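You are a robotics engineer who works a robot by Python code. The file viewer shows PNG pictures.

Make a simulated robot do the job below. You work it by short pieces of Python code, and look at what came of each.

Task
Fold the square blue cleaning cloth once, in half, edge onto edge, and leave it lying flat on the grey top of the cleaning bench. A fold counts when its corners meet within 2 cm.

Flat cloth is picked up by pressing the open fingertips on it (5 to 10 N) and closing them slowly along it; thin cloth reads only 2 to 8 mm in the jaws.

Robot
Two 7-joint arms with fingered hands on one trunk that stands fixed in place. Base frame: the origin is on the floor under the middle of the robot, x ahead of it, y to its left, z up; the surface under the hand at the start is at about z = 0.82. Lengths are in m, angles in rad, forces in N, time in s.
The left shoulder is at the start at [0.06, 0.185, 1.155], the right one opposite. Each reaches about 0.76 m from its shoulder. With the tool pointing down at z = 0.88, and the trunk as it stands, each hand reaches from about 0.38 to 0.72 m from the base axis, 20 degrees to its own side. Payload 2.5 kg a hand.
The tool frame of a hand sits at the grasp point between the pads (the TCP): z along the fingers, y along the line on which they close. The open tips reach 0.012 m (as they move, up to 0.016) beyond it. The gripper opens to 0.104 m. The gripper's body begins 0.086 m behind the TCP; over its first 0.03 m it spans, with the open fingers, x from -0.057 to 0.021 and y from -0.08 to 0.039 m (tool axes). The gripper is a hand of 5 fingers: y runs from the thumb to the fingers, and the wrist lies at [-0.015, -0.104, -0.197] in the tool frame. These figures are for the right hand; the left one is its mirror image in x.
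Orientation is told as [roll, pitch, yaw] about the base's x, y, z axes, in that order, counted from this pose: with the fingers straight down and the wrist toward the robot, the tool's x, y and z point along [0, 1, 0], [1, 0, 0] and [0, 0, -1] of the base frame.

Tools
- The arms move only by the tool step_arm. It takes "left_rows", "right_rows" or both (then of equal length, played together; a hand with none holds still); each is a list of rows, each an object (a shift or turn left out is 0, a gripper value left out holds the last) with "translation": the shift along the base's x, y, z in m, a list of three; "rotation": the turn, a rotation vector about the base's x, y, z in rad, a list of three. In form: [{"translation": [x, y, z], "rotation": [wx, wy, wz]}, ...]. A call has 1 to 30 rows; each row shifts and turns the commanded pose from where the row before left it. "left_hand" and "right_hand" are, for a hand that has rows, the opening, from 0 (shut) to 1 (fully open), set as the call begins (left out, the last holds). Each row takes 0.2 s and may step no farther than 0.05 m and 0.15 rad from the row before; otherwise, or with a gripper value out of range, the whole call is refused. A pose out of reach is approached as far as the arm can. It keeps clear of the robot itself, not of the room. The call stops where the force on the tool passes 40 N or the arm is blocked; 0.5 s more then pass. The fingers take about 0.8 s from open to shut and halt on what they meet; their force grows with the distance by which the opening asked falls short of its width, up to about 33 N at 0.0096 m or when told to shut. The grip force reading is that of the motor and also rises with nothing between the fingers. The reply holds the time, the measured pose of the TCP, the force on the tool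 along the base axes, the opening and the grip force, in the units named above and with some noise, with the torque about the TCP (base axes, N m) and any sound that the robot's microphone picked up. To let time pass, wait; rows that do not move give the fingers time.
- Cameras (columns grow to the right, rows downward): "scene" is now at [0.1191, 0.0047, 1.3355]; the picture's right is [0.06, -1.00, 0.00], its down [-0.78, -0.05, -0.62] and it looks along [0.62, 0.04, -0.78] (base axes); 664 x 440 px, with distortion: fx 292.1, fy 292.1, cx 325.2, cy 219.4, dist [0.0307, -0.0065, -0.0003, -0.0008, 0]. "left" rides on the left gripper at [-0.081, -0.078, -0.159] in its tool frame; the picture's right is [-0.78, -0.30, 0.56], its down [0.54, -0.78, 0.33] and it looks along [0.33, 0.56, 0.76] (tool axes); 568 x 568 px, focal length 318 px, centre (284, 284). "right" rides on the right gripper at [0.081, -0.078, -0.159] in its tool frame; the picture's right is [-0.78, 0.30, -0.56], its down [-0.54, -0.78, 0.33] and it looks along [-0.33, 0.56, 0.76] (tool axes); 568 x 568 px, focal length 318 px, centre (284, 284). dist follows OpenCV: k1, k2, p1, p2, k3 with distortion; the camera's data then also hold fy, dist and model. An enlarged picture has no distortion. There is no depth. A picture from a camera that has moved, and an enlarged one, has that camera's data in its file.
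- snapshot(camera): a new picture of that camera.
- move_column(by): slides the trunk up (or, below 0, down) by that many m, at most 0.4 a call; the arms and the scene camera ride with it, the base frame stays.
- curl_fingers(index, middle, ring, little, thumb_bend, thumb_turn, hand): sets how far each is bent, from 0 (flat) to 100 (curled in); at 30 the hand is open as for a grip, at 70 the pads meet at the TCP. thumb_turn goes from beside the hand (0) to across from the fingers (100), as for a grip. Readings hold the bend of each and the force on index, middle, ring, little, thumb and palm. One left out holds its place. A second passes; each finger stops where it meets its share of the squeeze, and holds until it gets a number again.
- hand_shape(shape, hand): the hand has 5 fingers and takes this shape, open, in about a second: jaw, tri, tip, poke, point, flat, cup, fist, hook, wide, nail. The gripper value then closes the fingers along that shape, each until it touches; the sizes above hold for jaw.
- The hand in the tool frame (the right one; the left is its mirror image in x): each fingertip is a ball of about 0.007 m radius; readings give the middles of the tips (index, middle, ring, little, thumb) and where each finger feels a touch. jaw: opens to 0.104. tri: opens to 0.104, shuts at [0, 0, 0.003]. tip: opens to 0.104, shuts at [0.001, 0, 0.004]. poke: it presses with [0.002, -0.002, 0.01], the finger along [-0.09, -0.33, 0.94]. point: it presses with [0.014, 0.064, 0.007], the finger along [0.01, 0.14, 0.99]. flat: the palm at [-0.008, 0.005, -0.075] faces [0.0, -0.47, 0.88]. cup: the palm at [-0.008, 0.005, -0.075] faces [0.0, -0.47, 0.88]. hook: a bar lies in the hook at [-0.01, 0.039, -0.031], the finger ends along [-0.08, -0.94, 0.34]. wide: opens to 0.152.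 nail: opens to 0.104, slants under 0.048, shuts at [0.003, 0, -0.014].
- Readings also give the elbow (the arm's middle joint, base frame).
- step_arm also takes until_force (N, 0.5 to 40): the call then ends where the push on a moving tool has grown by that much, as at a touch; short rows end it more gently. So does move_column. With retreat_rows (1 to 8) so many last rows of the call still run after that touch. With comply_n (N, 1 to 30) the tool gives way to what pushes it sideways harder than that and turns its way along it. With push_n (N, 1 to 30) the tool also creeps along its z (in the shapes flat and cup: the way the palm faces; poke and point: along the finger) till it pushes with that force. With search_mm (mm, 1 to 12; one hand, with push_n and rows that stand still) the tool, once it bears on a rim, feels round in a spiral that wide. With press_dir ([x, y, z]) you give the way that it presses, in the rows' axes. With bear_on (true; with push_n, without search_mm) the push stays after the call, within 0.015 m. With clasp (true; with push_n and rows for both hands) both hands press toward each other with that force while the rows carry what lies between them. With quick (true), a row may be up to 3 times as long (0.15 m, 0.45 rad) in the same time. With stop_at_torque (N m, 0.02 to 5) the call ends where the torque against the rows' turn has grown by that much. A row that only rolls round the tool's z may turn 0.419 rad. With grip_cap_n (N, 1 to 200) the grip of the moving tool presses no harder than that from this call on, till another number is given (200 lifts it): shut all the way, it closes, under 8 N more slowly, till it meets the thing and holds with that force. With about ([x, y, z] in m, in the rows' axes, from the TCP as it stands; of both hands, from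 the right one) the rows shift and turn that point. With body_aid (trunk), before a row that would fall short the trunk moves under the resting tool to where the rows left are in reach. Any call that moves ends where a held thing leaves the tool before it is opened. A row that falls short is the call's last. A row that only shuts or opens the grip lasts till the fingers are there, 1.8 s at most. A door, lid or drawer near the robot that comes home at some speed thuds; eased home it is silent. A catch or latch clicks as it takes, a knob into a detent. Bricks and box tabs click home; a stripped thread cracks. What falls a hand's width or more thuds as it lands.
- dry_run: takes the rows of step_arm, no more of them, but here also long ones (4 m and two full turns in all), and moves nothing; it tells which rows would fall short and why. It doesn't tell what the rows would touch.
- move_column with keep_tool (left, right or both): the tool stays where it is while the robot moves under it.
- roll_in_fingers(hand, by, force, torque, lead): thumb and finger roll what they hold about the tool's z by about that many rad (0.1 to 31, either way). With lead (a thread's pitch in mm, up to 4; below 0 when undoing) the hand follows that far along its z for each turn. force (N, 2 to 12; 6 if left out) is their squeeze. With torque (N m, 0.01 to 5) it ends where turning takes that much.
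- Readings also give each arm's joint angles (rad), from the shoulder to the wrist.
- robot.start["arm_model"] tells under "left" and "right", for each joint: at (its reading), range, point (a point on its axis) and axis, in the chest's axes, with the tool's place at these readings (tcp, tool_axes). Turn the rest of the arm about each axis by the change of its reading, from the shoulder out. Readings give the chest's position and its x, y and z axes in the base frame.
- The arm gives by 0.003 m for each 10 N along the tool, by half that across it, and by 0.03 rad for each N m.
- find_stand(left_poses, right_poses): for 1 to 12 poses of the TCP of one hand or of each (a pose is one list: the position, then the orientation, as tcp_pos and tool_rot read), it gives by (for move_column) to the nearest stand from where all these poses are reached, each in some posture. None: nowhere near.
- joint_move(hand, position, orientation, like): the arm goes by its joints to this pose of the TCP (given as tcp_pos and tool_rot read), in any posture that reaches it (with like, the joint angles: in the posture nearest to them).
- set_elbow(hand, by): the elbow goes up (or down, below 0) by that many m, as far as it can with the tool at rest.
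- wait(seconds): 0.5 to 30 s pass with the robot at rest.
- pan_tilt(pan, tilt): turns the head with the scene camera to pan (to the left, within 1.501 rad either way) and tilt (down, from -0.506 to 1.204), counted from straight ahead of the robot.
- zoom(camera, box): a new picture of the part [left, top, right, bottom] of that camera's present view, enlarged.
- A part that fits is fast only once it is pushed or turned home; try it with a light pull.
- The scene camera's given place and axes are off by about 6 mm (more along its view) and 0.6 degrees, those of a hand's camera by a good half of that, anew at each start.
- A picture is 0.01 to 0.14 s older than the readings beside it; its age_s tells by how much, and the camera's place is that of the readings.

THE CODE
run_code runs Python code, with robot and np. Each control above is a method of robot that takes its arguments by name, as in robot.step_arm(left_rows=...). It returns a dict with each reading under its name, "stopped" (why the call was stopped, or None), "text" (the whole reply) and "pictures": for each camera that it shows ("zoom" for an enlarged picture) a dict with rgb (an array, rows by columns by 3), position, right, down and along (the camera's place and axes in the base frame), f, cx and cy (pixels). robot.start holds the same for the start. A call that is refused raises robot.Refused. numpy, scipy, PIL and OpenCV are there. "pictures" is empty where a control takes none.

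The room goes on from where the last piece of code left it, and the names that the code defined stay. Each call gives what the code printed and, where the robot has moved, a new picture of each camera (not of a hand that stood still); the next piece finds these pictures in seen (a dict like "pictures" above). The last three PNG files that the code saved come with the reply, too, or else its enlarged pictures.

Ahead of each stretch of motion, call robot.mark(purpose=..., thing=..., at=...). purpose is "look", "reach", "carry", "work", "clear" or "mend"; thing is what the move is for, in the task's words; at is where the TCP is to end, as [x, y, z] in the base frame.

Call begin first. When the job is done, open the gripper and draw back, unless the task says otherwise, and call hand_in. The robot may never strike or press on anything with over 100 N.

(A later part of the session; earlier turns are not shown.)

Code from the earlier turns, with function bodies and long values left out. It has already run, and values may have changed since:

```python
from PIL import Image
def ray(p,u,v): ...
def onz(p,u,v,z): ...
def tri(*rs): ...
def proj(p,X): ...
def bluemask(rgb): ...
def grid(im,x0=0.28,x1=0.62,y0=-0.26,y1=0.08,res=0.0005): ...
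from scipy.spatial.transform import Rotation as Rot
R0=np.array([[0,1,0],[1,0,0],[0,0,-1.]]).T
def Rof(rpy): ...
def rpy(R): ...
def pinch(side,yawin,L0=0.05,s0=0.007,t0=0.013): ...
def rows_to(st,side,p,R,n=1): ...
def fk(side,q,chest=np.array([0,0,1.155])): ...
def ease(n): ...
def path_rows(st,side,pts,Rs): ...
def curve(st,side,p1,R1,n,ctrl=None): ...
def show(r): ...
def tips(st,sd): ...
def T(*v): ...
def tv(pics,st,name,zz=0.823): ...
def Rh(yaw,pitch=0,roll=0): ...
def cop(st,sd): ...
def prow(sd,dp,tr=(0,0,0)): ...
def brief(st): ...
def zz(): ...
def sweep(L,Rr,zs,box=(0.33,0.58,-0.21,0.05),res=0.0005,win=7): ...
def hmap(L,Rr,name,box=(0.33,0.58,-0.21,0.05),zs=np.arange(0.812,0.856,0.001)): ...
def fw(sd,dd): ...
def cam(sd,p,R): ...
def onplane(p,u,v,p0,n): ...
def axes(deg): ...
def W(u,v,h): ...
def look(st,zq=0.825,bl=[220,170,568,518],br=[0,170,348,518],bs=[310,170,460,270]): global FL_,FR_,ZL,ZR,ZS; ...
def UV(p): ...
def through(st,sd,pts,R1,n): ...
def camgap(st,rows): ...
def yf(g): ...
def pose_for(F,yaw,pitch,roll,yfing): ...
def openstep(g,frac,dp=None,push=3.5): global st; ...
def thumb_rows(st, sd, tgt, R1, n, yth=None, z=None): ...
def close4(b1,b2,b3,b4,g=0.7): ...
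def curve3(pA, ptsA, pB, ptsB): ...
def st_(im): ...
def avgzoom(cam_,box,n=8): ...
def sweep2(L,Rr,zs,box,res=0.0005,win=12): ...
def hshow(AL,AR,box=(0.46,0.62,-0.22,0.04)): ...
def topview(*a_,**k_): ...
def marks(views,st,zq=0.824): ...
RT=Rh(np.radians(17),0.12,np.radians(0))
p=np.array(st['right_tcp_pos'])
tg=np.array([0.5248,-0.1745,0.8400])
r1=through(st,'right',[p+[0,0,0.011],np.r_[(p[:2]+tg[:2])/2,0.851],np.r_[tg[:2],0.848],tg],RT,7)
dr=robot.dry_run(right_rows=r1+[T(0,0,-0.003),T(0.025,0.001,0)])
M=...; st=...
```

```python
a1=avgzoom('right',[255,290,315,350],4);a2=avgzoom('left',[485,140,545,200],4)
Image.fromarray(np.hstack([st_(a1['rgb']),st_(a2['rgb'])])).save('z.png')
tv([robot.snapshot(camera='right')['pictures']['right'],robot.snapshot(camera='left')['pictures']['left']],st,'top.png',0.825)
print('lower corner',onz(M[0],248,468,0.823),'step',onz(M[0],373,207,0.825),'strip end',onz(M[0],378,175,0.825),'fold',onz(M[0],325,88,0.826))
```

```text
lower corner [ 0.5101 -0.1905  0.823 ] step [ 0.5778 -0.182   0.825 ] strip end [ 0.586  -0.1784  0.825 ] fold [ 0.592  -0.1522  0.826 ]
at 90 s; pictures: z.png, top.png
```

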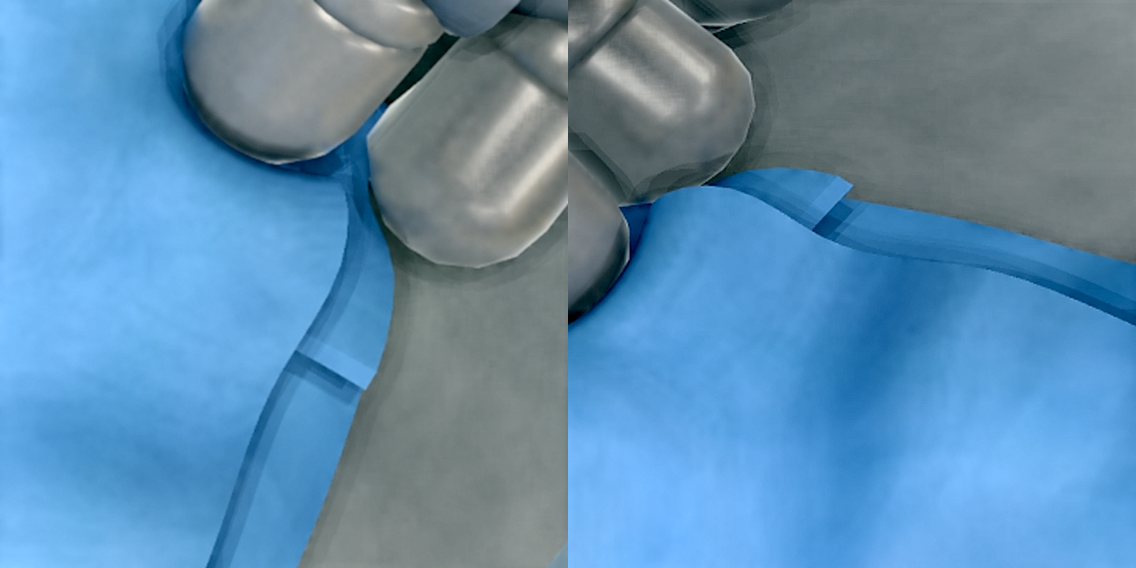

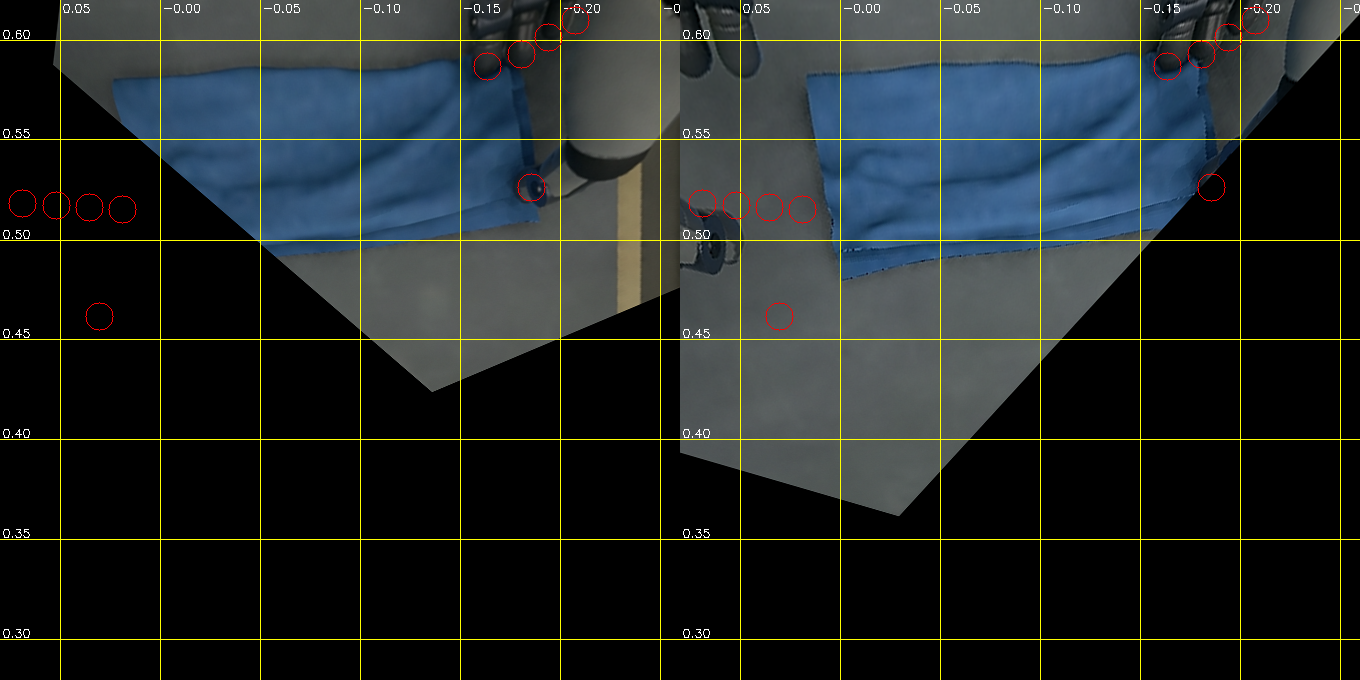

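```python
def tip_rows(st,sd,i,d,R1,n):
    tt=np.array(st[sd+'_fingertips'][i]);t0=tips(st,sd)[i];Ra=Rof(st[sd+'_tool_rot']);dr=(R1*Ra.inv()).as_rotvec();ts=ease(n)[1:]
    Rs=[Rot.from_rotvec(dr*t)*Ra for t in ts]
    return path_rows(st,sd,[t0+np.array(d)*t-R.as_matrix()@R0@tt for t,R in zip(ts,Rs)],Rs)
r_,p_,y_=st['right_tool_rot']
st=robot.step_arm(right_rows=tip_rows(st,'right',0,[0,0,0],Rh(y_-0.015,p_+0.05,r_-0.02),2));print(st['stopped'],st['right_tool_rot'],st['right_force'])
st=robot.curl_fingers(thumb_bend=47,hand='right');print(st['stopped'],tips(st,'right')[[0,4]])
st=robot.step_arm(right_rows=tip_rows(st,'right',0,[0,0,0],Rh(y_-0.02,-0.02,r_-0.02),3)+[T(0,0,0)]*2,push_n=4)
brief(st);print(tips(st,'right'))
M=marks([('right',[150,250,370,470]),('scene',[385,188,445,243]),('left',[428,110,568,250])],st)
```

```text
stopped in row 2 (right hand): the held thing left the tool; the commanded pose is now the measured one [-0.066, 0.071, 0.213] [-0.7, 0.3, 0.3]
None [[ 0.5896 -0.1613  0.8282]
 [ 0.5235 -0.183   0.834 ]]
None 92.9
left w 0.0392 gf 0.1 F [0.4, 0.4, -0.4] cop 0.085 [0.4885, 0.0277, 0.901] [-0.069, -0.221, -0.088] [55.0, 55.0, 55.0, 55.0, 55.0, 100.0] [0.0, 0.1, 0.0, 0.1, 0.0, 0.0] 
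     [[-0.0062, 0.0276, 0.0038], [0.0104, 0.0266, 0.004], [0.0266, 0.0266, 0.0009], [0.0431, 0.0289, -0.0121], [0.0007, -0.028, 0.0028]]
right w 0.0557 gf 0.0 F [0.7, 0.4, 5.1] cop -0.036 [0.559, -0.1744, 0.8333] [-0.067, -0.018, 0.207] [50.0, 50.0, 47.0, 45.0, 46.0, 100.0] [0.0, 0.1, 0.0, 0.0, 0.1, 0.0] 
     [[0.0063, 0.033, 0.0039], [-0.0109, 0.0328, 0.0042], [-0.026, 0.0377, -0.0003], [-0.0416, 0.0426, -0.012], [-0.0011, -0.0373, 0.0033]]
[[ 0.5901 -0.1617  0.8296]
 [ 0.5934 -0.1786  0.8304]
 [ 0.6012 -0.192   0.836 ]
 [ 0.6088 -0.2055  0.8488]
 [ 0.5228 -0.1833  0.8294]]
at 93 s; pictures: scene, right, z.png
```

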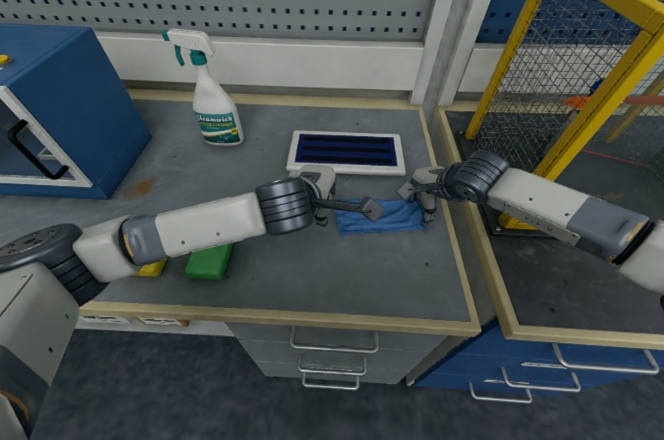

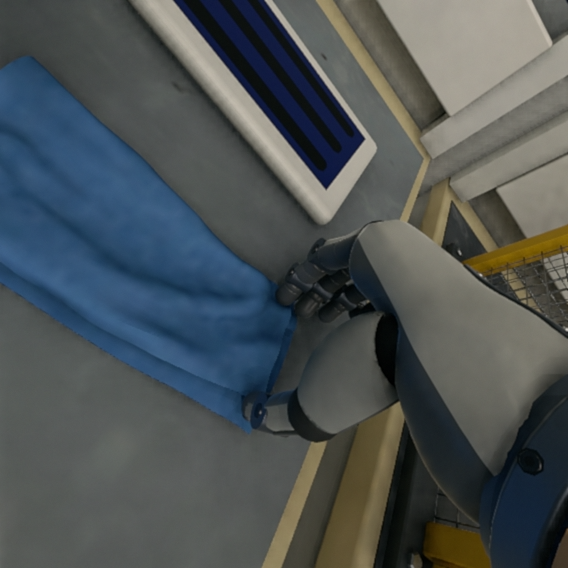

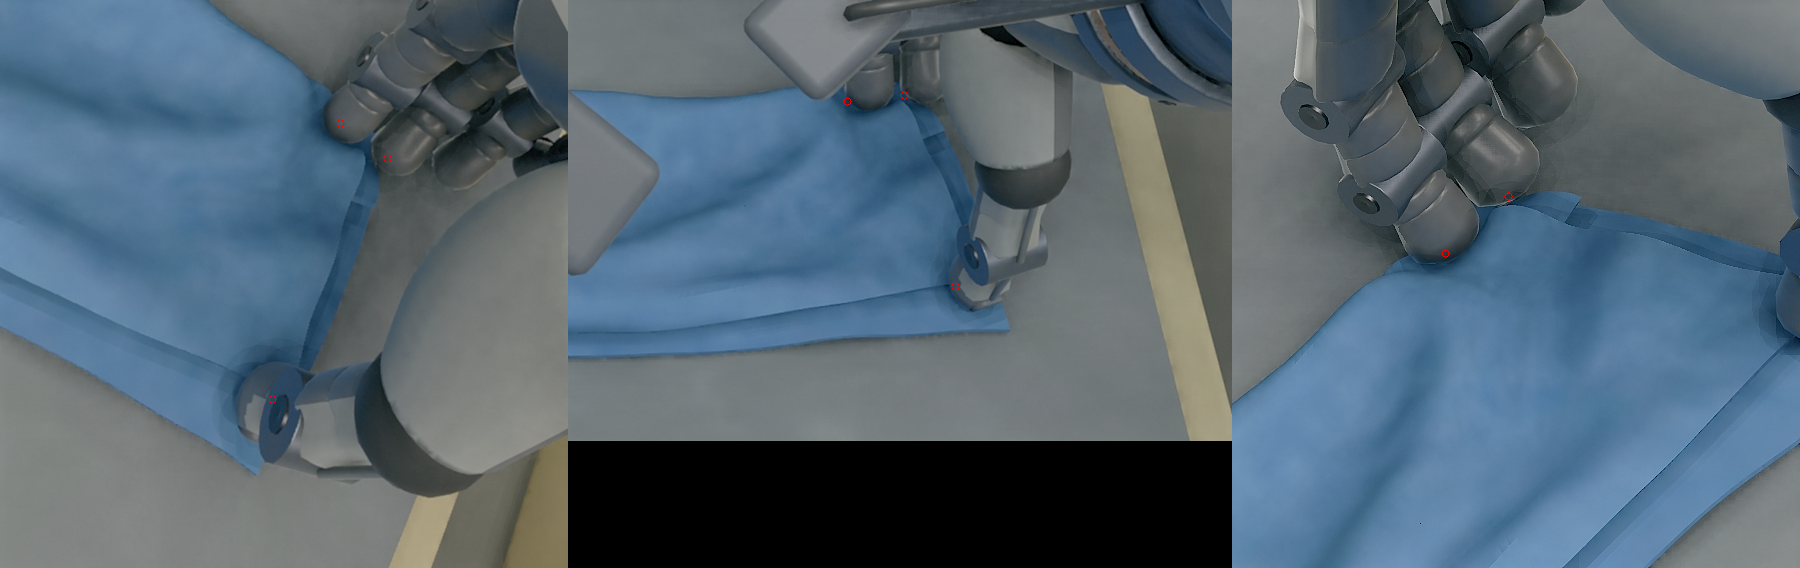

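```python
st=robot.step_arm(right_rows=[dict(translation=[0,0,0],rotation=[-0.002,0.009,0]),T(0,0,0),T(0,0,0)],push_n=5)
print(st['stopped'],st['right_force'],cop(st,'right'),st['right_tool_rot'])
if cop(st,'right')<-0.025:
    st=robot.step_arm(right_rows=[dict(translation=[0,0,0],rotation=[-0.002,0.008,0]),T(0,0,0),T(0,0,0)],push_n=5)
    print(st['stopped'],st['right_force'],cop(st,'right'),st['right_tool_rot'])
st=robot.curl_fingers(thumb_bend=33,hand='right')
brief(st);print(tips(st,'right'))
M=marks([('right',[150,260,370,480]),('scene',[385,190,445,245]),('left',[428,110,568,250])],st)
```

```text
None [-0.2, -0.5, 5.3] -0.023484807406993442 [-0.065, -0.011, 0.209]
None 95.1
left w 0.0392 gf 0.0 F [0.5, -0.6, -0.5] cop -0.008 [0.4885, 0.0277, 0.9011] [-0.069, -0.221, -0.088] [55.0, 55.0, 55.0, 55.0, 55.0, 100.0] [0.0, 0.1, 0.0, 0.1, 0.0, 0.0] 
     [[-0.0062, 0.0276, 0.0038], [0.0104, 0.0266, 0.004], [0.0266, 0.0266, 0.0009], [0.0431, 0.0289, -0.0121], [0.0007, -0.028, 0.0028]]
right w 0.0719 gf 0.1 F [0.1, 0.7, 3.2] cop 0.045 [0.5589, -0.1748, 0.8336] [-0.063, -0.013, 0.209] [50.0, 50.0, 47.0, 45.0, 35.0, 100.0] [0.0, 0.0, 0.1, 0.0, 0.0, 0.0] 
     [[0.0063, 0.033, 0.0039], [-0.0109, 0.0328, 0.0042], [-0.026, 0.0377, -0.0003], [-0.0416, 0.0426, -0.012], [-0.0043, -0.0529, 0.0033]]
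[[ 0.59   -0.162   0.8297]
 [ 0.5933 -0.1789  0.8305]
 [ 0.6011 -0.1923  0.836 ]
 [ 0.6088 -0.2059  0.8487]
 [ 0.5081 -0.1902  0.8299]]
at 95 s; pictures: scene, right, z.png
```

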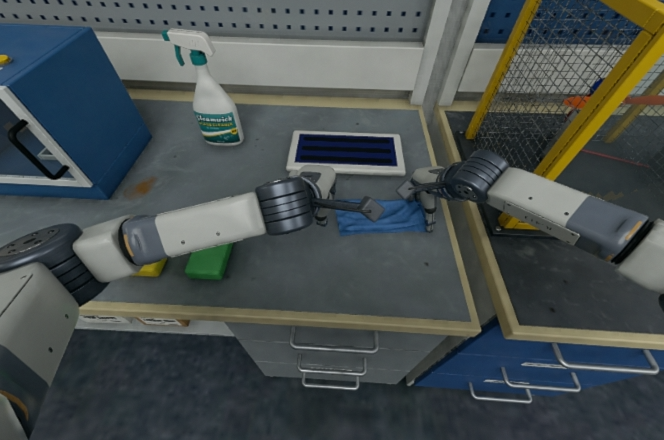

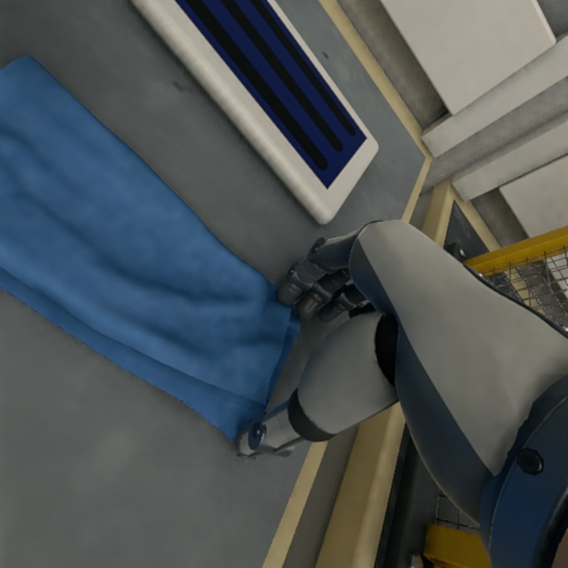

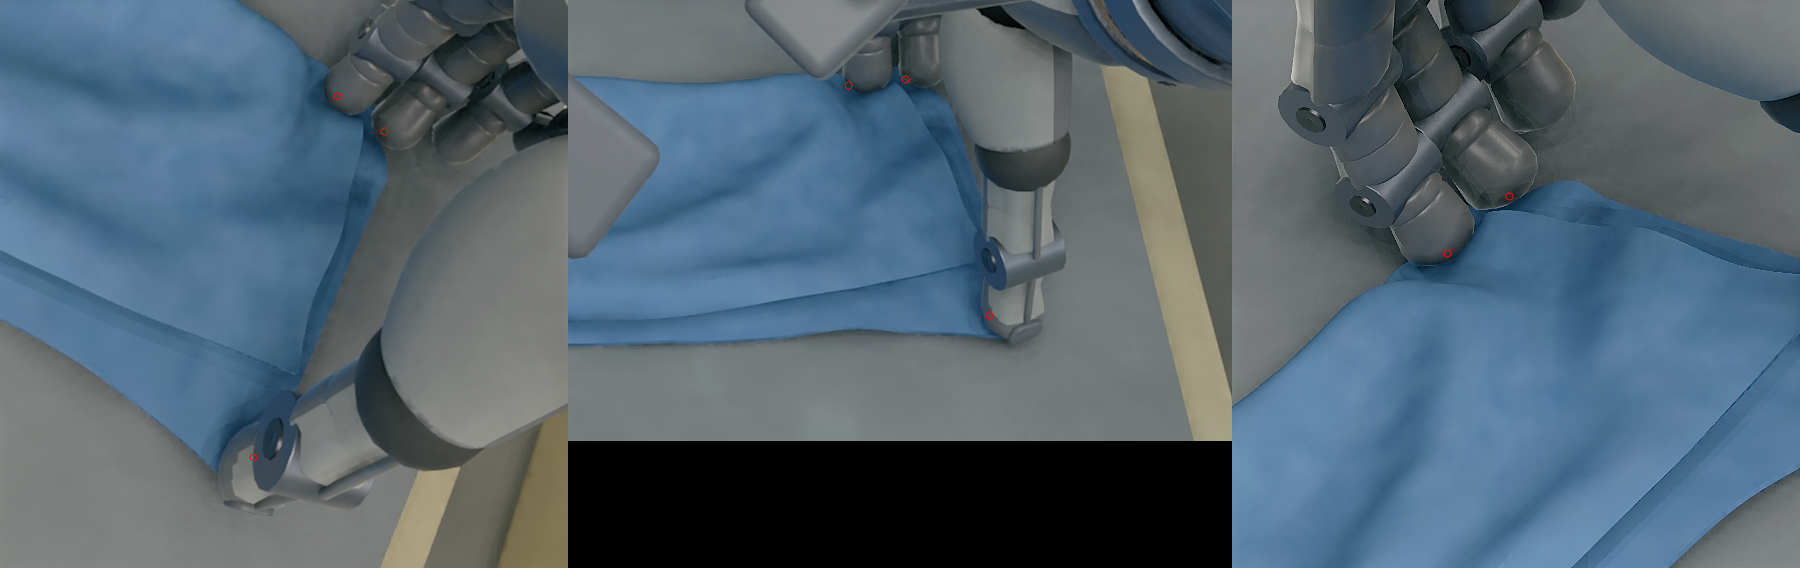

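```python
a1=avgzoom('right',[255,290,315,350],4);a2=avgzoom('left',[485,140,545,200],4)
Image.fromarray(np.hstack([st_(a1['rgb']),st_(a2['rgb'])])).save('z.png')
FR_=robot.snapshot(camera='right')['pictures']['right'];FL_=robot.snapshot(camera='left')['pictures']['left']
box=(0.44,0.64,-0.23,0.05)
Image.fromarray(np.hstack([grid(topview(p,0.825,*box,res=0.0004),*box,res=0.0004) for p in (FR_,FL_)])).save('top.png')
print('top corner',onz(M[0],300,375,0.826))
```

```text
top corner [ 0.5269 -0.1897  0.826 ]
at 95 s; pictures: z.png, top.png
```

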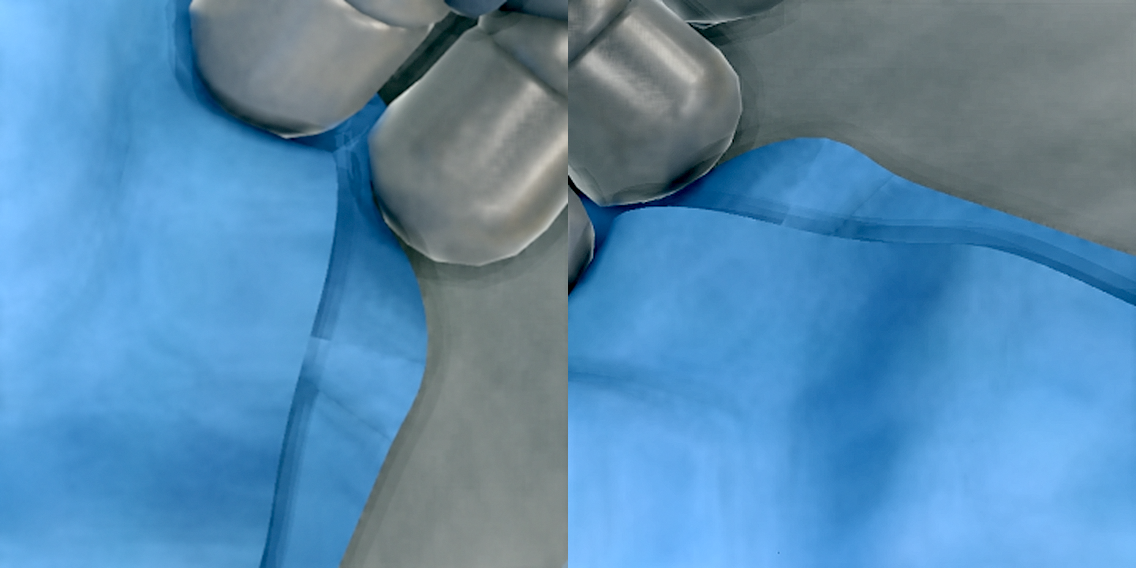

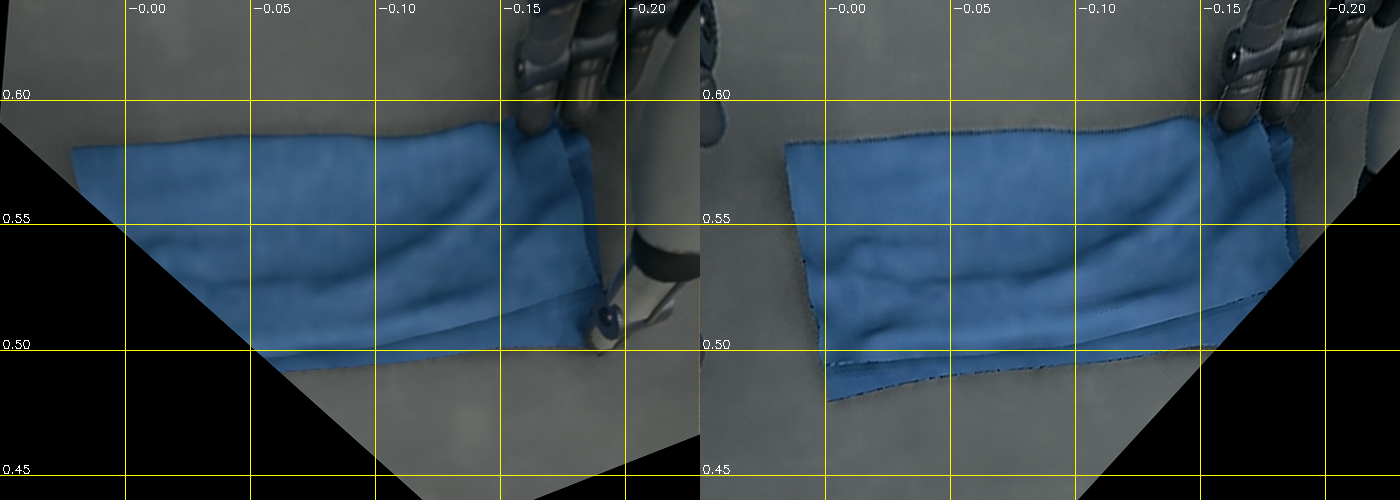

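```python
robot.mark(purpose='work',thing='draw the top right corner of the blue cleaning cloth onto the lower one',at=[0.559,-0.175,0.833])
r_,p_,y_=st['right_tool_rot']
for k in range(2):
    st=robot.step_arm(right_rows=tip_rows(st,'right',0,[0,0,0],Rh(y_,0.12,r_),3));print(st['stopped'],st['right_tool_rot'],st['right_force'])
    if st['right_tool_rot'][1]>0.1: break
st=robot.curl_fingers(thumb_bend=56,hand='right');print(st['stopped'],tips(st,'right')[[0,4]])
M=marks([('right',[150,260,370,480]),('scene',[385,190,445,245]),('left',[428,110,568,250])],st)
```

```text
stopped in row 3 (right hand): the held thing left the tool; the commanded pose is now the measured one [-0.069, 0.063, 0.21] [0.1, 0.3, 0.8]
None [-0.058, 0.119, 0.208] [0.6, -1.1, 1.5]
None [[ 0.5914 -0.163   0.829 ]
 [ 0.5326 -0.1812  0.8364]]
at 98 s; pictures: scene, right, z.png
```

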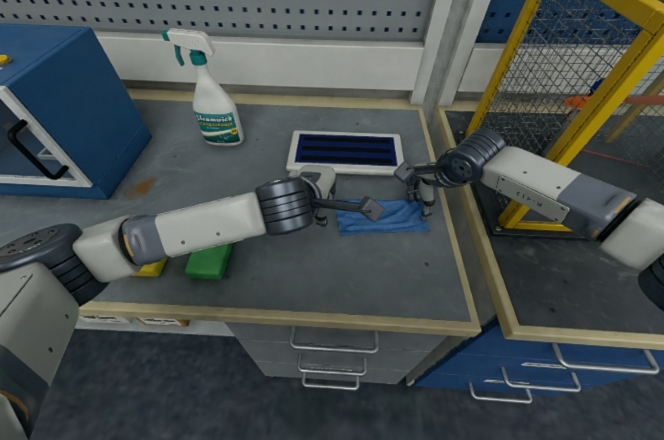

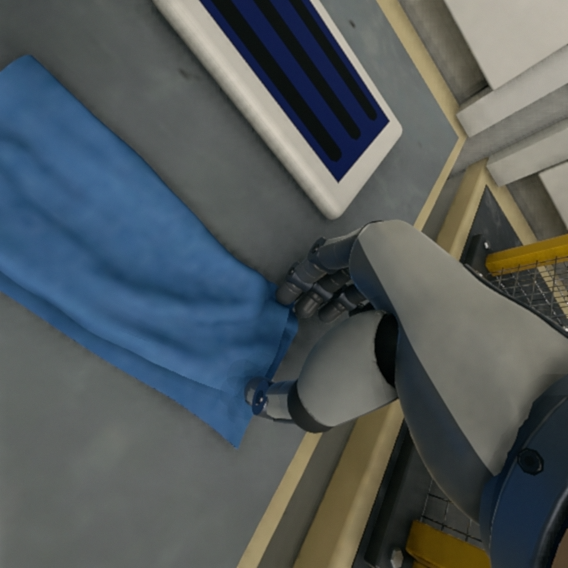

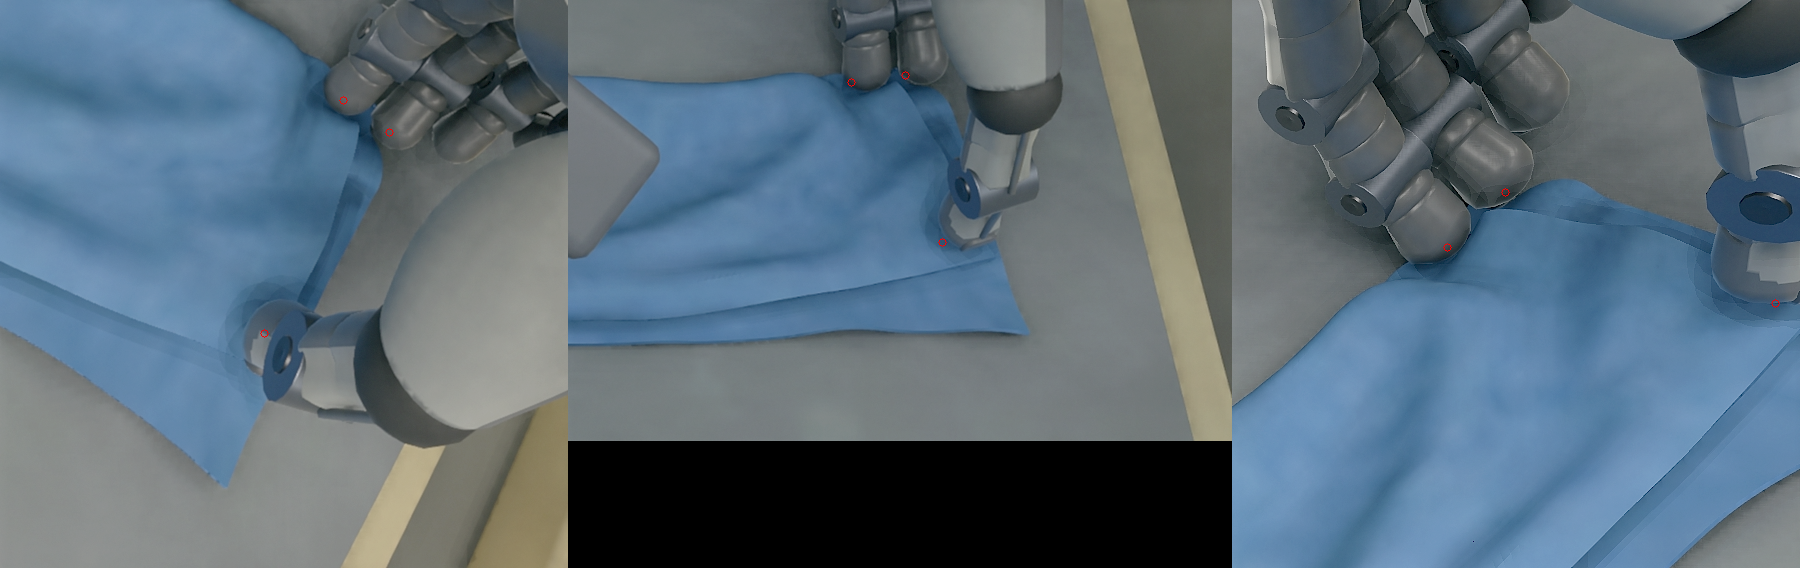

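```python
print('lower',onz(M[0],224,488,0.823),onz(M[1],461,335,0.823),'top',onz(M[1],430,256,0.826))
dd=onz(M[1],461,335,0.823)-onz(M[1],430,256,0.826);dd[2]=0;print(dd)
r_,p_,y_=st['right_tool_rot']
st=robot.step_arm(right_rows=tip_rows(st,'right',0,[0,0,0],Rh(y_,-0.025,r_+0.02),3)+[T(0,0,0)],push_n=3);print(st['stopped'],st['right_tool_rot'],st['right_force'],cop(st,'right'))
for k in range(2):
    st=robot.step_arm(right_rows=thumb_rows(st,'right',tips(st,'right')[4],Rh(y_,-0.26,0.0),3),push_n=2.5);print(st['stopped'],st['right_tool_rot'],st['right_force'])
    if st['right_tool_rot'][1]<-0.22: break
t0=tips(st,'right')[4];print(t0)
ts=np.diff(ease(6))
robot.mark(purpose='work',thing='draw the top right corner of the blue cleaning cloth onto the lower one',at=[float(v) for v in np.array(st['right_tcp_pos'])+dd])
st=robot.step_arm(right_rows=[T(dd*t) for t in ts],push_n=2.5)
brief(st);print(tips(st,'right'))
M=marks([('right',[150,240,370,460]),('scene',[385,190,445,245]),('left',[428,110,568,250])],st)
FR_=robot.snapshot(camera='right')['pictures']['right'];FL_=robot.snapshot(camera='left')['pictures']['left']
Image.fromarray(np.hstack([grid(topview(p,0.825,*box,res=0.0004),*box,res=0.0004) for p in (FR_,FL_)])).save('top.png')
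```

```text
lower [ 0.5025 -0.1939  0.823 ] [ 0.5029 -0.2002  0.823 ] top [ 0.5272 -0.1949  0.826 ]
[-0.0243 -0.0053  0.    ]
None [-0.039, -0.023, 0.212] [-0.4, 0.7, 4.0] -0.019407956319543573
stopped in row 3 (right hand): the held thing left the tool; the commanded pose is now the measured one [-0.002, -0.244, 0.207] [-0.9, -0.8, 1.7]
[ 0.5325 -0.1815  0.831 ]
None 102.2
left w 0.0392 gf 0.0 F [0.5, 0.4, 0.1] cop -0.086 [0.4886, 0.0277, 0.901] [-0.069, -0.221, -0.088] [55.0, 55.0, 55.0, 55.0, 55.0, 100.0] [0.1, 0.0, 0.0, 0.0, 0.0, 0.1] 
     [[-0.0062, 0.0276, 0.0038], [0.0104, 0.0266, 0.004], [0.0266, 0.0266, 0.0009], [0.0431, 0.0289, -0.0121], [0.0007, -0.028, 0.0028]]
right w 0.041 gf 0.0 F [0.1, 0.4, 3.3] cop -0.011 [0.5357, -0.1817, 0.8382] [0.0, -0.246, 0.206] [50.0, 50.0, 47.0, 45.0, 58.0, 100.0] [0.0, 0.0, 0.0, 0.0, 0.0, 0.0] 
     [[0.0058, 0.0327, 0.0042], [-0.0109, 0.0328, 0.0042], [-0.026, 0.0377, -0.0003], [-0.0416, 0.0426, -0.012], [0.0005, -0.0222, 0.0031]]
[[ 0.5666 -0.1693  0.8421]
 [ 0.5701 -0.1857  0.8421]
 [ 0.5767 -0.1997  0.8477]
 [ 0.5818 -0.2146  0.8602]
 [ 0.5153 -0.1855  0.8298]]
at 102 s; pictures: scene, right, z.png, top.png
```

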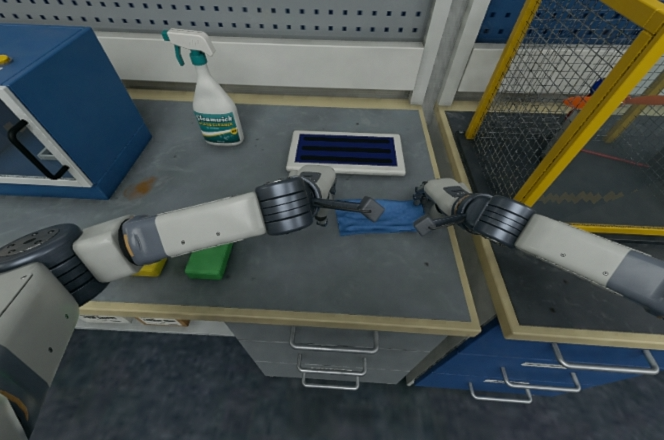

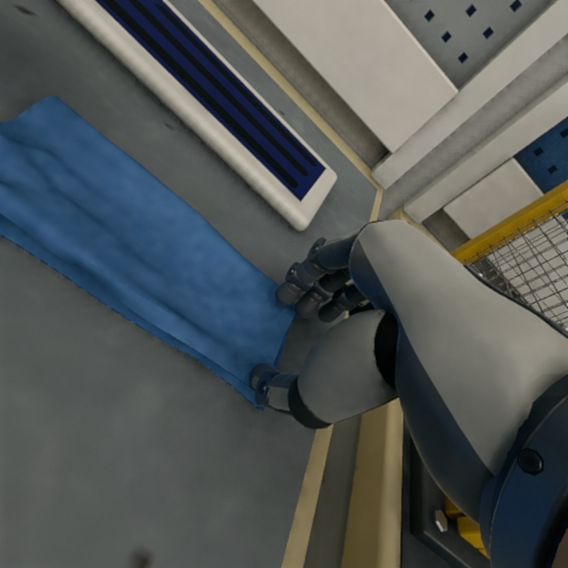

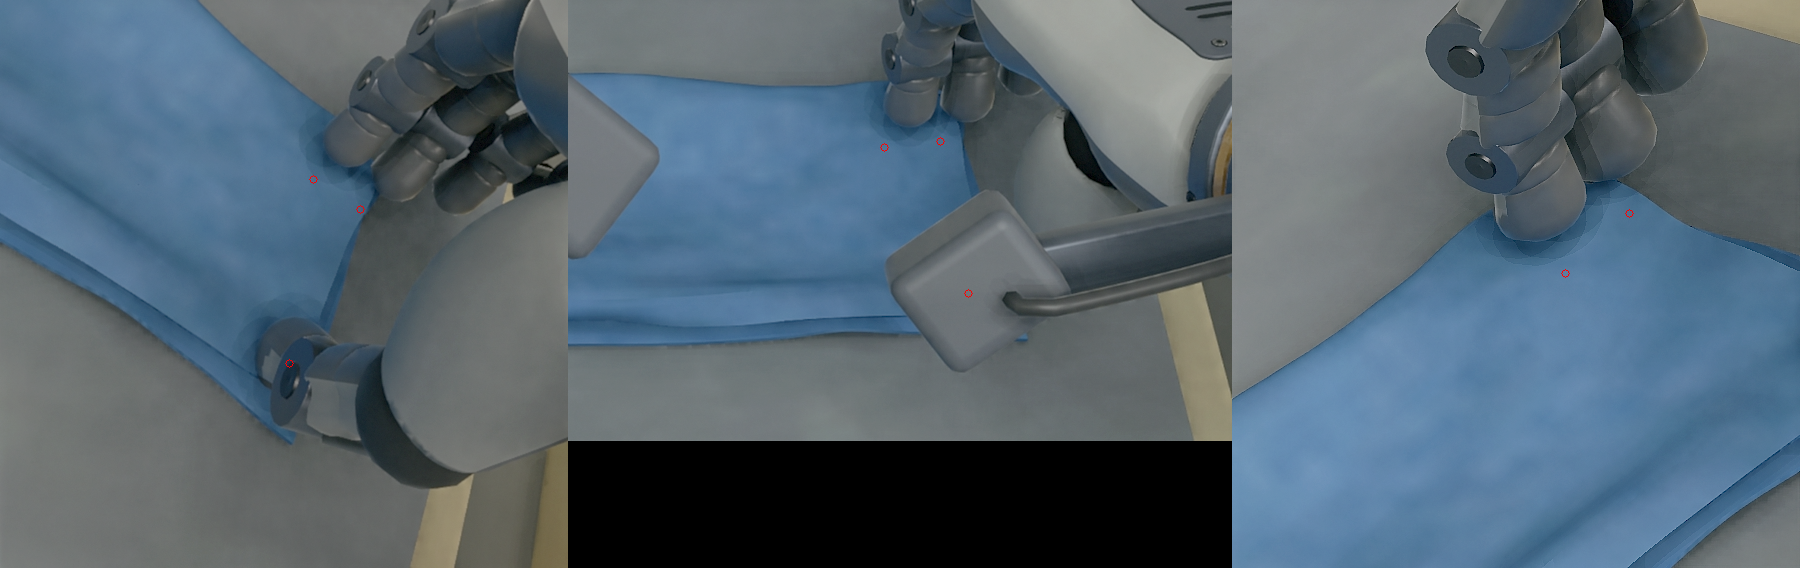

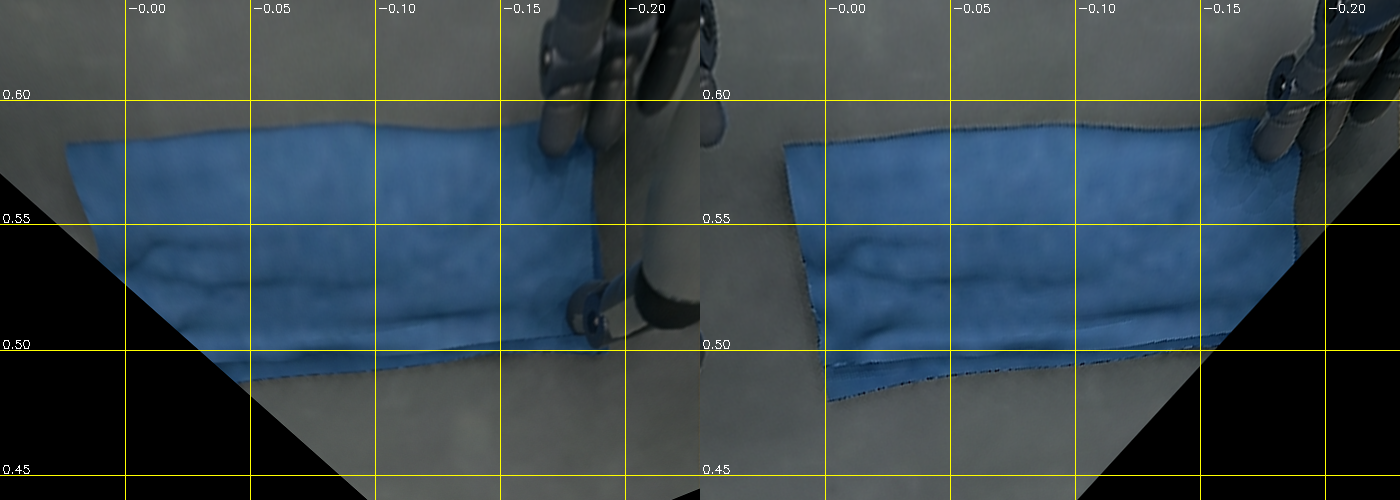

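```python
RT=Rh(np.radians(-10),-0.27,np.radians(-4))
tt=np.array(st['left_fingertips'][4]);tg=np.array([0.5025,-0.006,0.836])-RT.as_matrix()@R0@tt
rows=dict(left=curve(st,'left',tg,RT,7,ctrl=np.r_[tg[:2],0.885]))
print(tg,camgap(st,rows),robot.dry_run(left_rows=rows['left'])['text'].split('\n')[0])
assert camgap(st,rows).min()>0.048
robot.mark(purpose='reach',thing='top left corner of the blue cleaning cloth',at=[float(v) for v in tg-[0,0,0.006]])
st=robot.step_arm(left_rows=rows['left'])
st=robot.step_arm(left_rows=[T(0,0,-0.003),T(0,0,-0.001),T(0,0,0),T(0,0,0)],push_n=2.5)
brief(st);print(tips(st,'left'))
A=close4(('left',[235,320,395,480]),('right',[215,320,315,420]),('scene',[325,195,385,245]),('right',[0,130,110,240]))
```

```text
[ 0.5282 -0.011   0.8462] [0.1182 0.1065 0.0921 0.0792 0.0711 0.0683 0.0681] every row is in reach
None 104.8
left w 0.0388 gf 0.0 F [-0.1, 1.1, 3.4] cop -0.025 [0.5278, -0.0107, 0.8421] [-0.07, -0.265, -0.175] [55.0, 55.0, 55.0, 55.0, 55.0, 100.0] [0.1, 0.1, 0.0, 0.0, 0.0, 0.0] 
     [[-0.0062, 0.0276, 0.0038], [0.0104, 0.0266, 0.004], [0.0266, 0.0266, 0.0009], [0.0431, 0.0289, -0.0121], [0.0007, -0.028, 0.0028]]
right w 0.0408 gf 0.0 F [0.6, 0.3, 3.0] cop -0.025 [0.5354, -0.1818, 0.8382] [0.0, -0.246, 0.206] [50.0, 50.0, 47.0, 45.0, 58.0, 100.0] [0.0, 0.0, 0.0, 0.1, 0.1, 0.0] 
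     [[0.0058, 0.0327, 0.0042], [-0.0109, 0.0328, 0.0042], [-0.026, 0.0377, -0.0003], [-0.0416, 0.0426, -0.012], [0.0005, -0.0222, 0.0031]]
[[ 0.5538 -0.0218  0.8461]
 [ 0.5561 -0.0054  0.8445]
 [ 0.5584  0.0108  0.8464]
 [ 0.5606  0.028   0.8584]
 [ 0.502  -0.0056  0.832 ]]
at 105 s; pictures: scene, left, z.png
```

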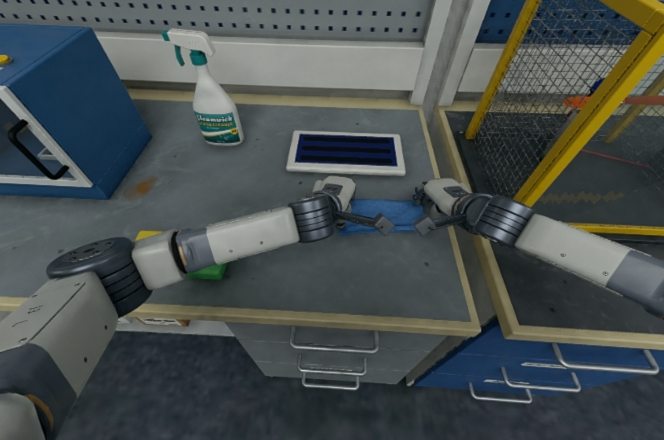

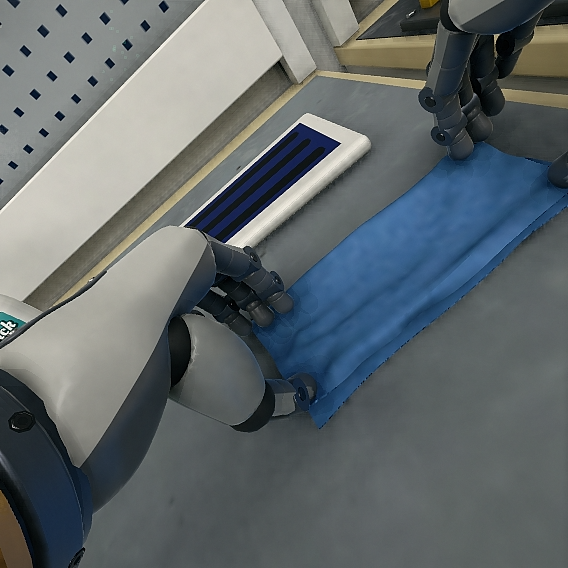

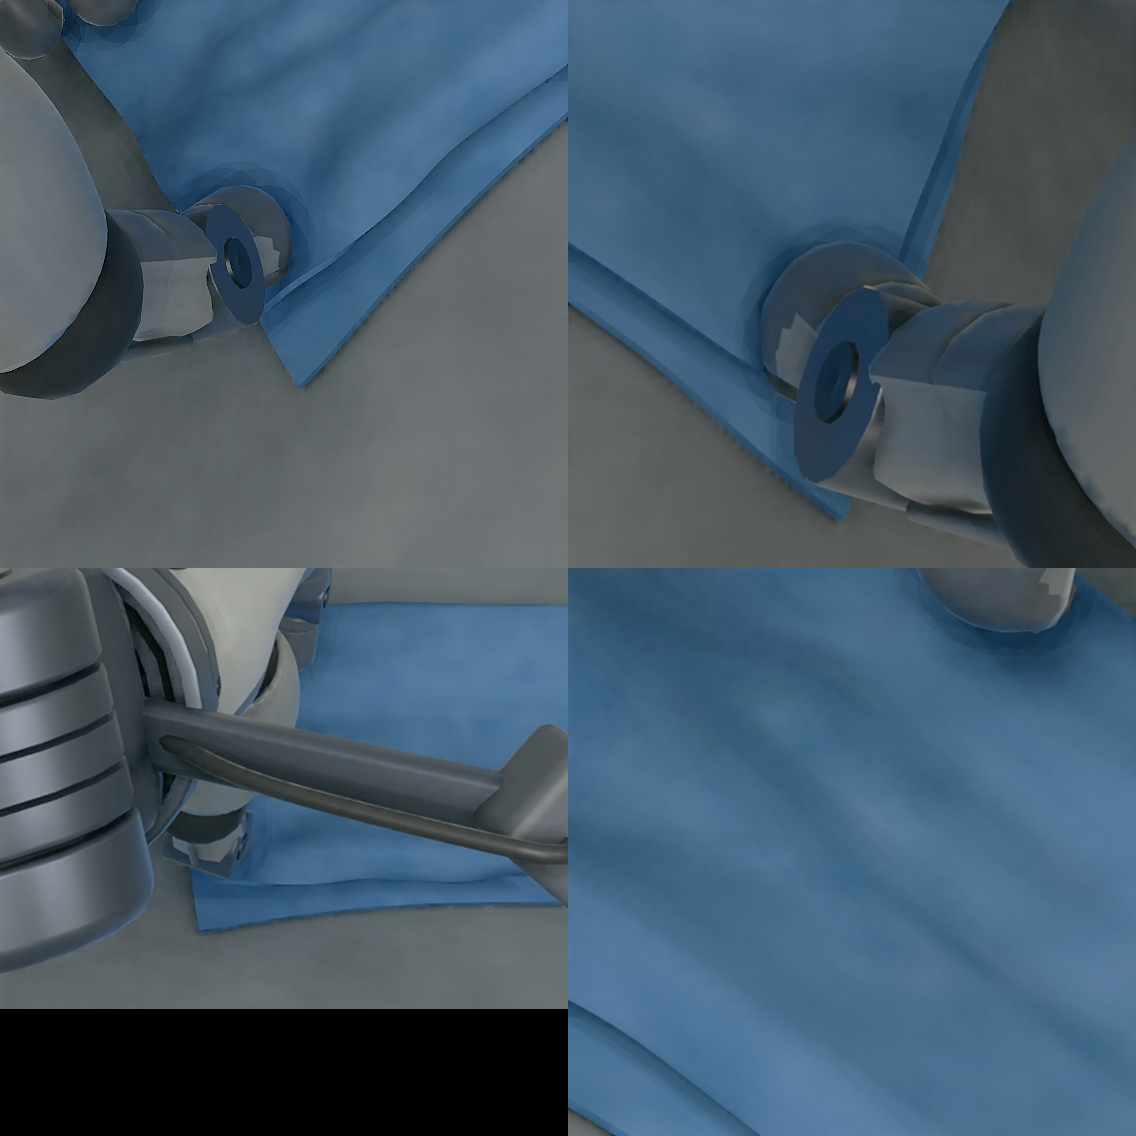

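```python
ts=np.diff(ease(5))
dl=np.array([-0.015,-0.002,0]);dr_=np.array([-0.008,-0.002,0])
robot.mark(purpose='work',thing='draw the top edge of the blue cleaning cloth onto the lower edge',at=[float(v) for v in np.array(st['right_tcp_pos'])+dr_])
st=robot.step_arm(left_rows=[T(dl*t) for t in ts],right_rows=[T(dr_*t) for t in ts],push_n=2.5)
brief(st);print(tips(st,'left')[4],tips(st,'right')[4])
A=close4(('left',[235,320,395,480]),('right',[215,320,315,420]),('scene',[325,190,445,250]),('left',[300,130,568,398]))
```

```text
None 106.3
left w 0.0396 gf 0.0 F [2.0, 0.5, 4.1] cop -0.011 [0.5155, -0.0124, 0.8392] [-0.068, -0.267, -0.172] [55.0, 55.0, 55.0, 55.0, 55.0, 100.0] [0.0, 0.0, 0.1, 0.1, 0.0, 0.0] 
     [[-0.0062, 0.0276, 0.0038], [0.0104, 0.0266, 0.004], [0.0266, 0.0266, 0.0009], [0.0431, 0.0289, -0.0121], [0.0006, -0.0255, 0.0015]]
right w 0.0404 gf 0.0 F [2.2, 1.0, 3.4] cop -0.014 [0.5266, -0.1815, 0.838] [-0.002, -0.246, 0.206] [50.0, 50.0, 47.0, 45.0, 58.0, 100.0] [0.0, 0.1, 0.0, 0.0, 0.0, 0.0] 
     [[0.0058, 0.0327, 0.0042], [-0.0109, 0.0328, 0.0042], [-0.026, 0.0377, -0.0003], [-0.0416, 0.0426, -0.012], [0.0005, -0.0222, 0.0031]]
[ 0.4918 -0.0078  0.831 ] [ 0.5062 -0.1853  0.8296]
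at 106 s; pictures: scene, right, left, z.png
```

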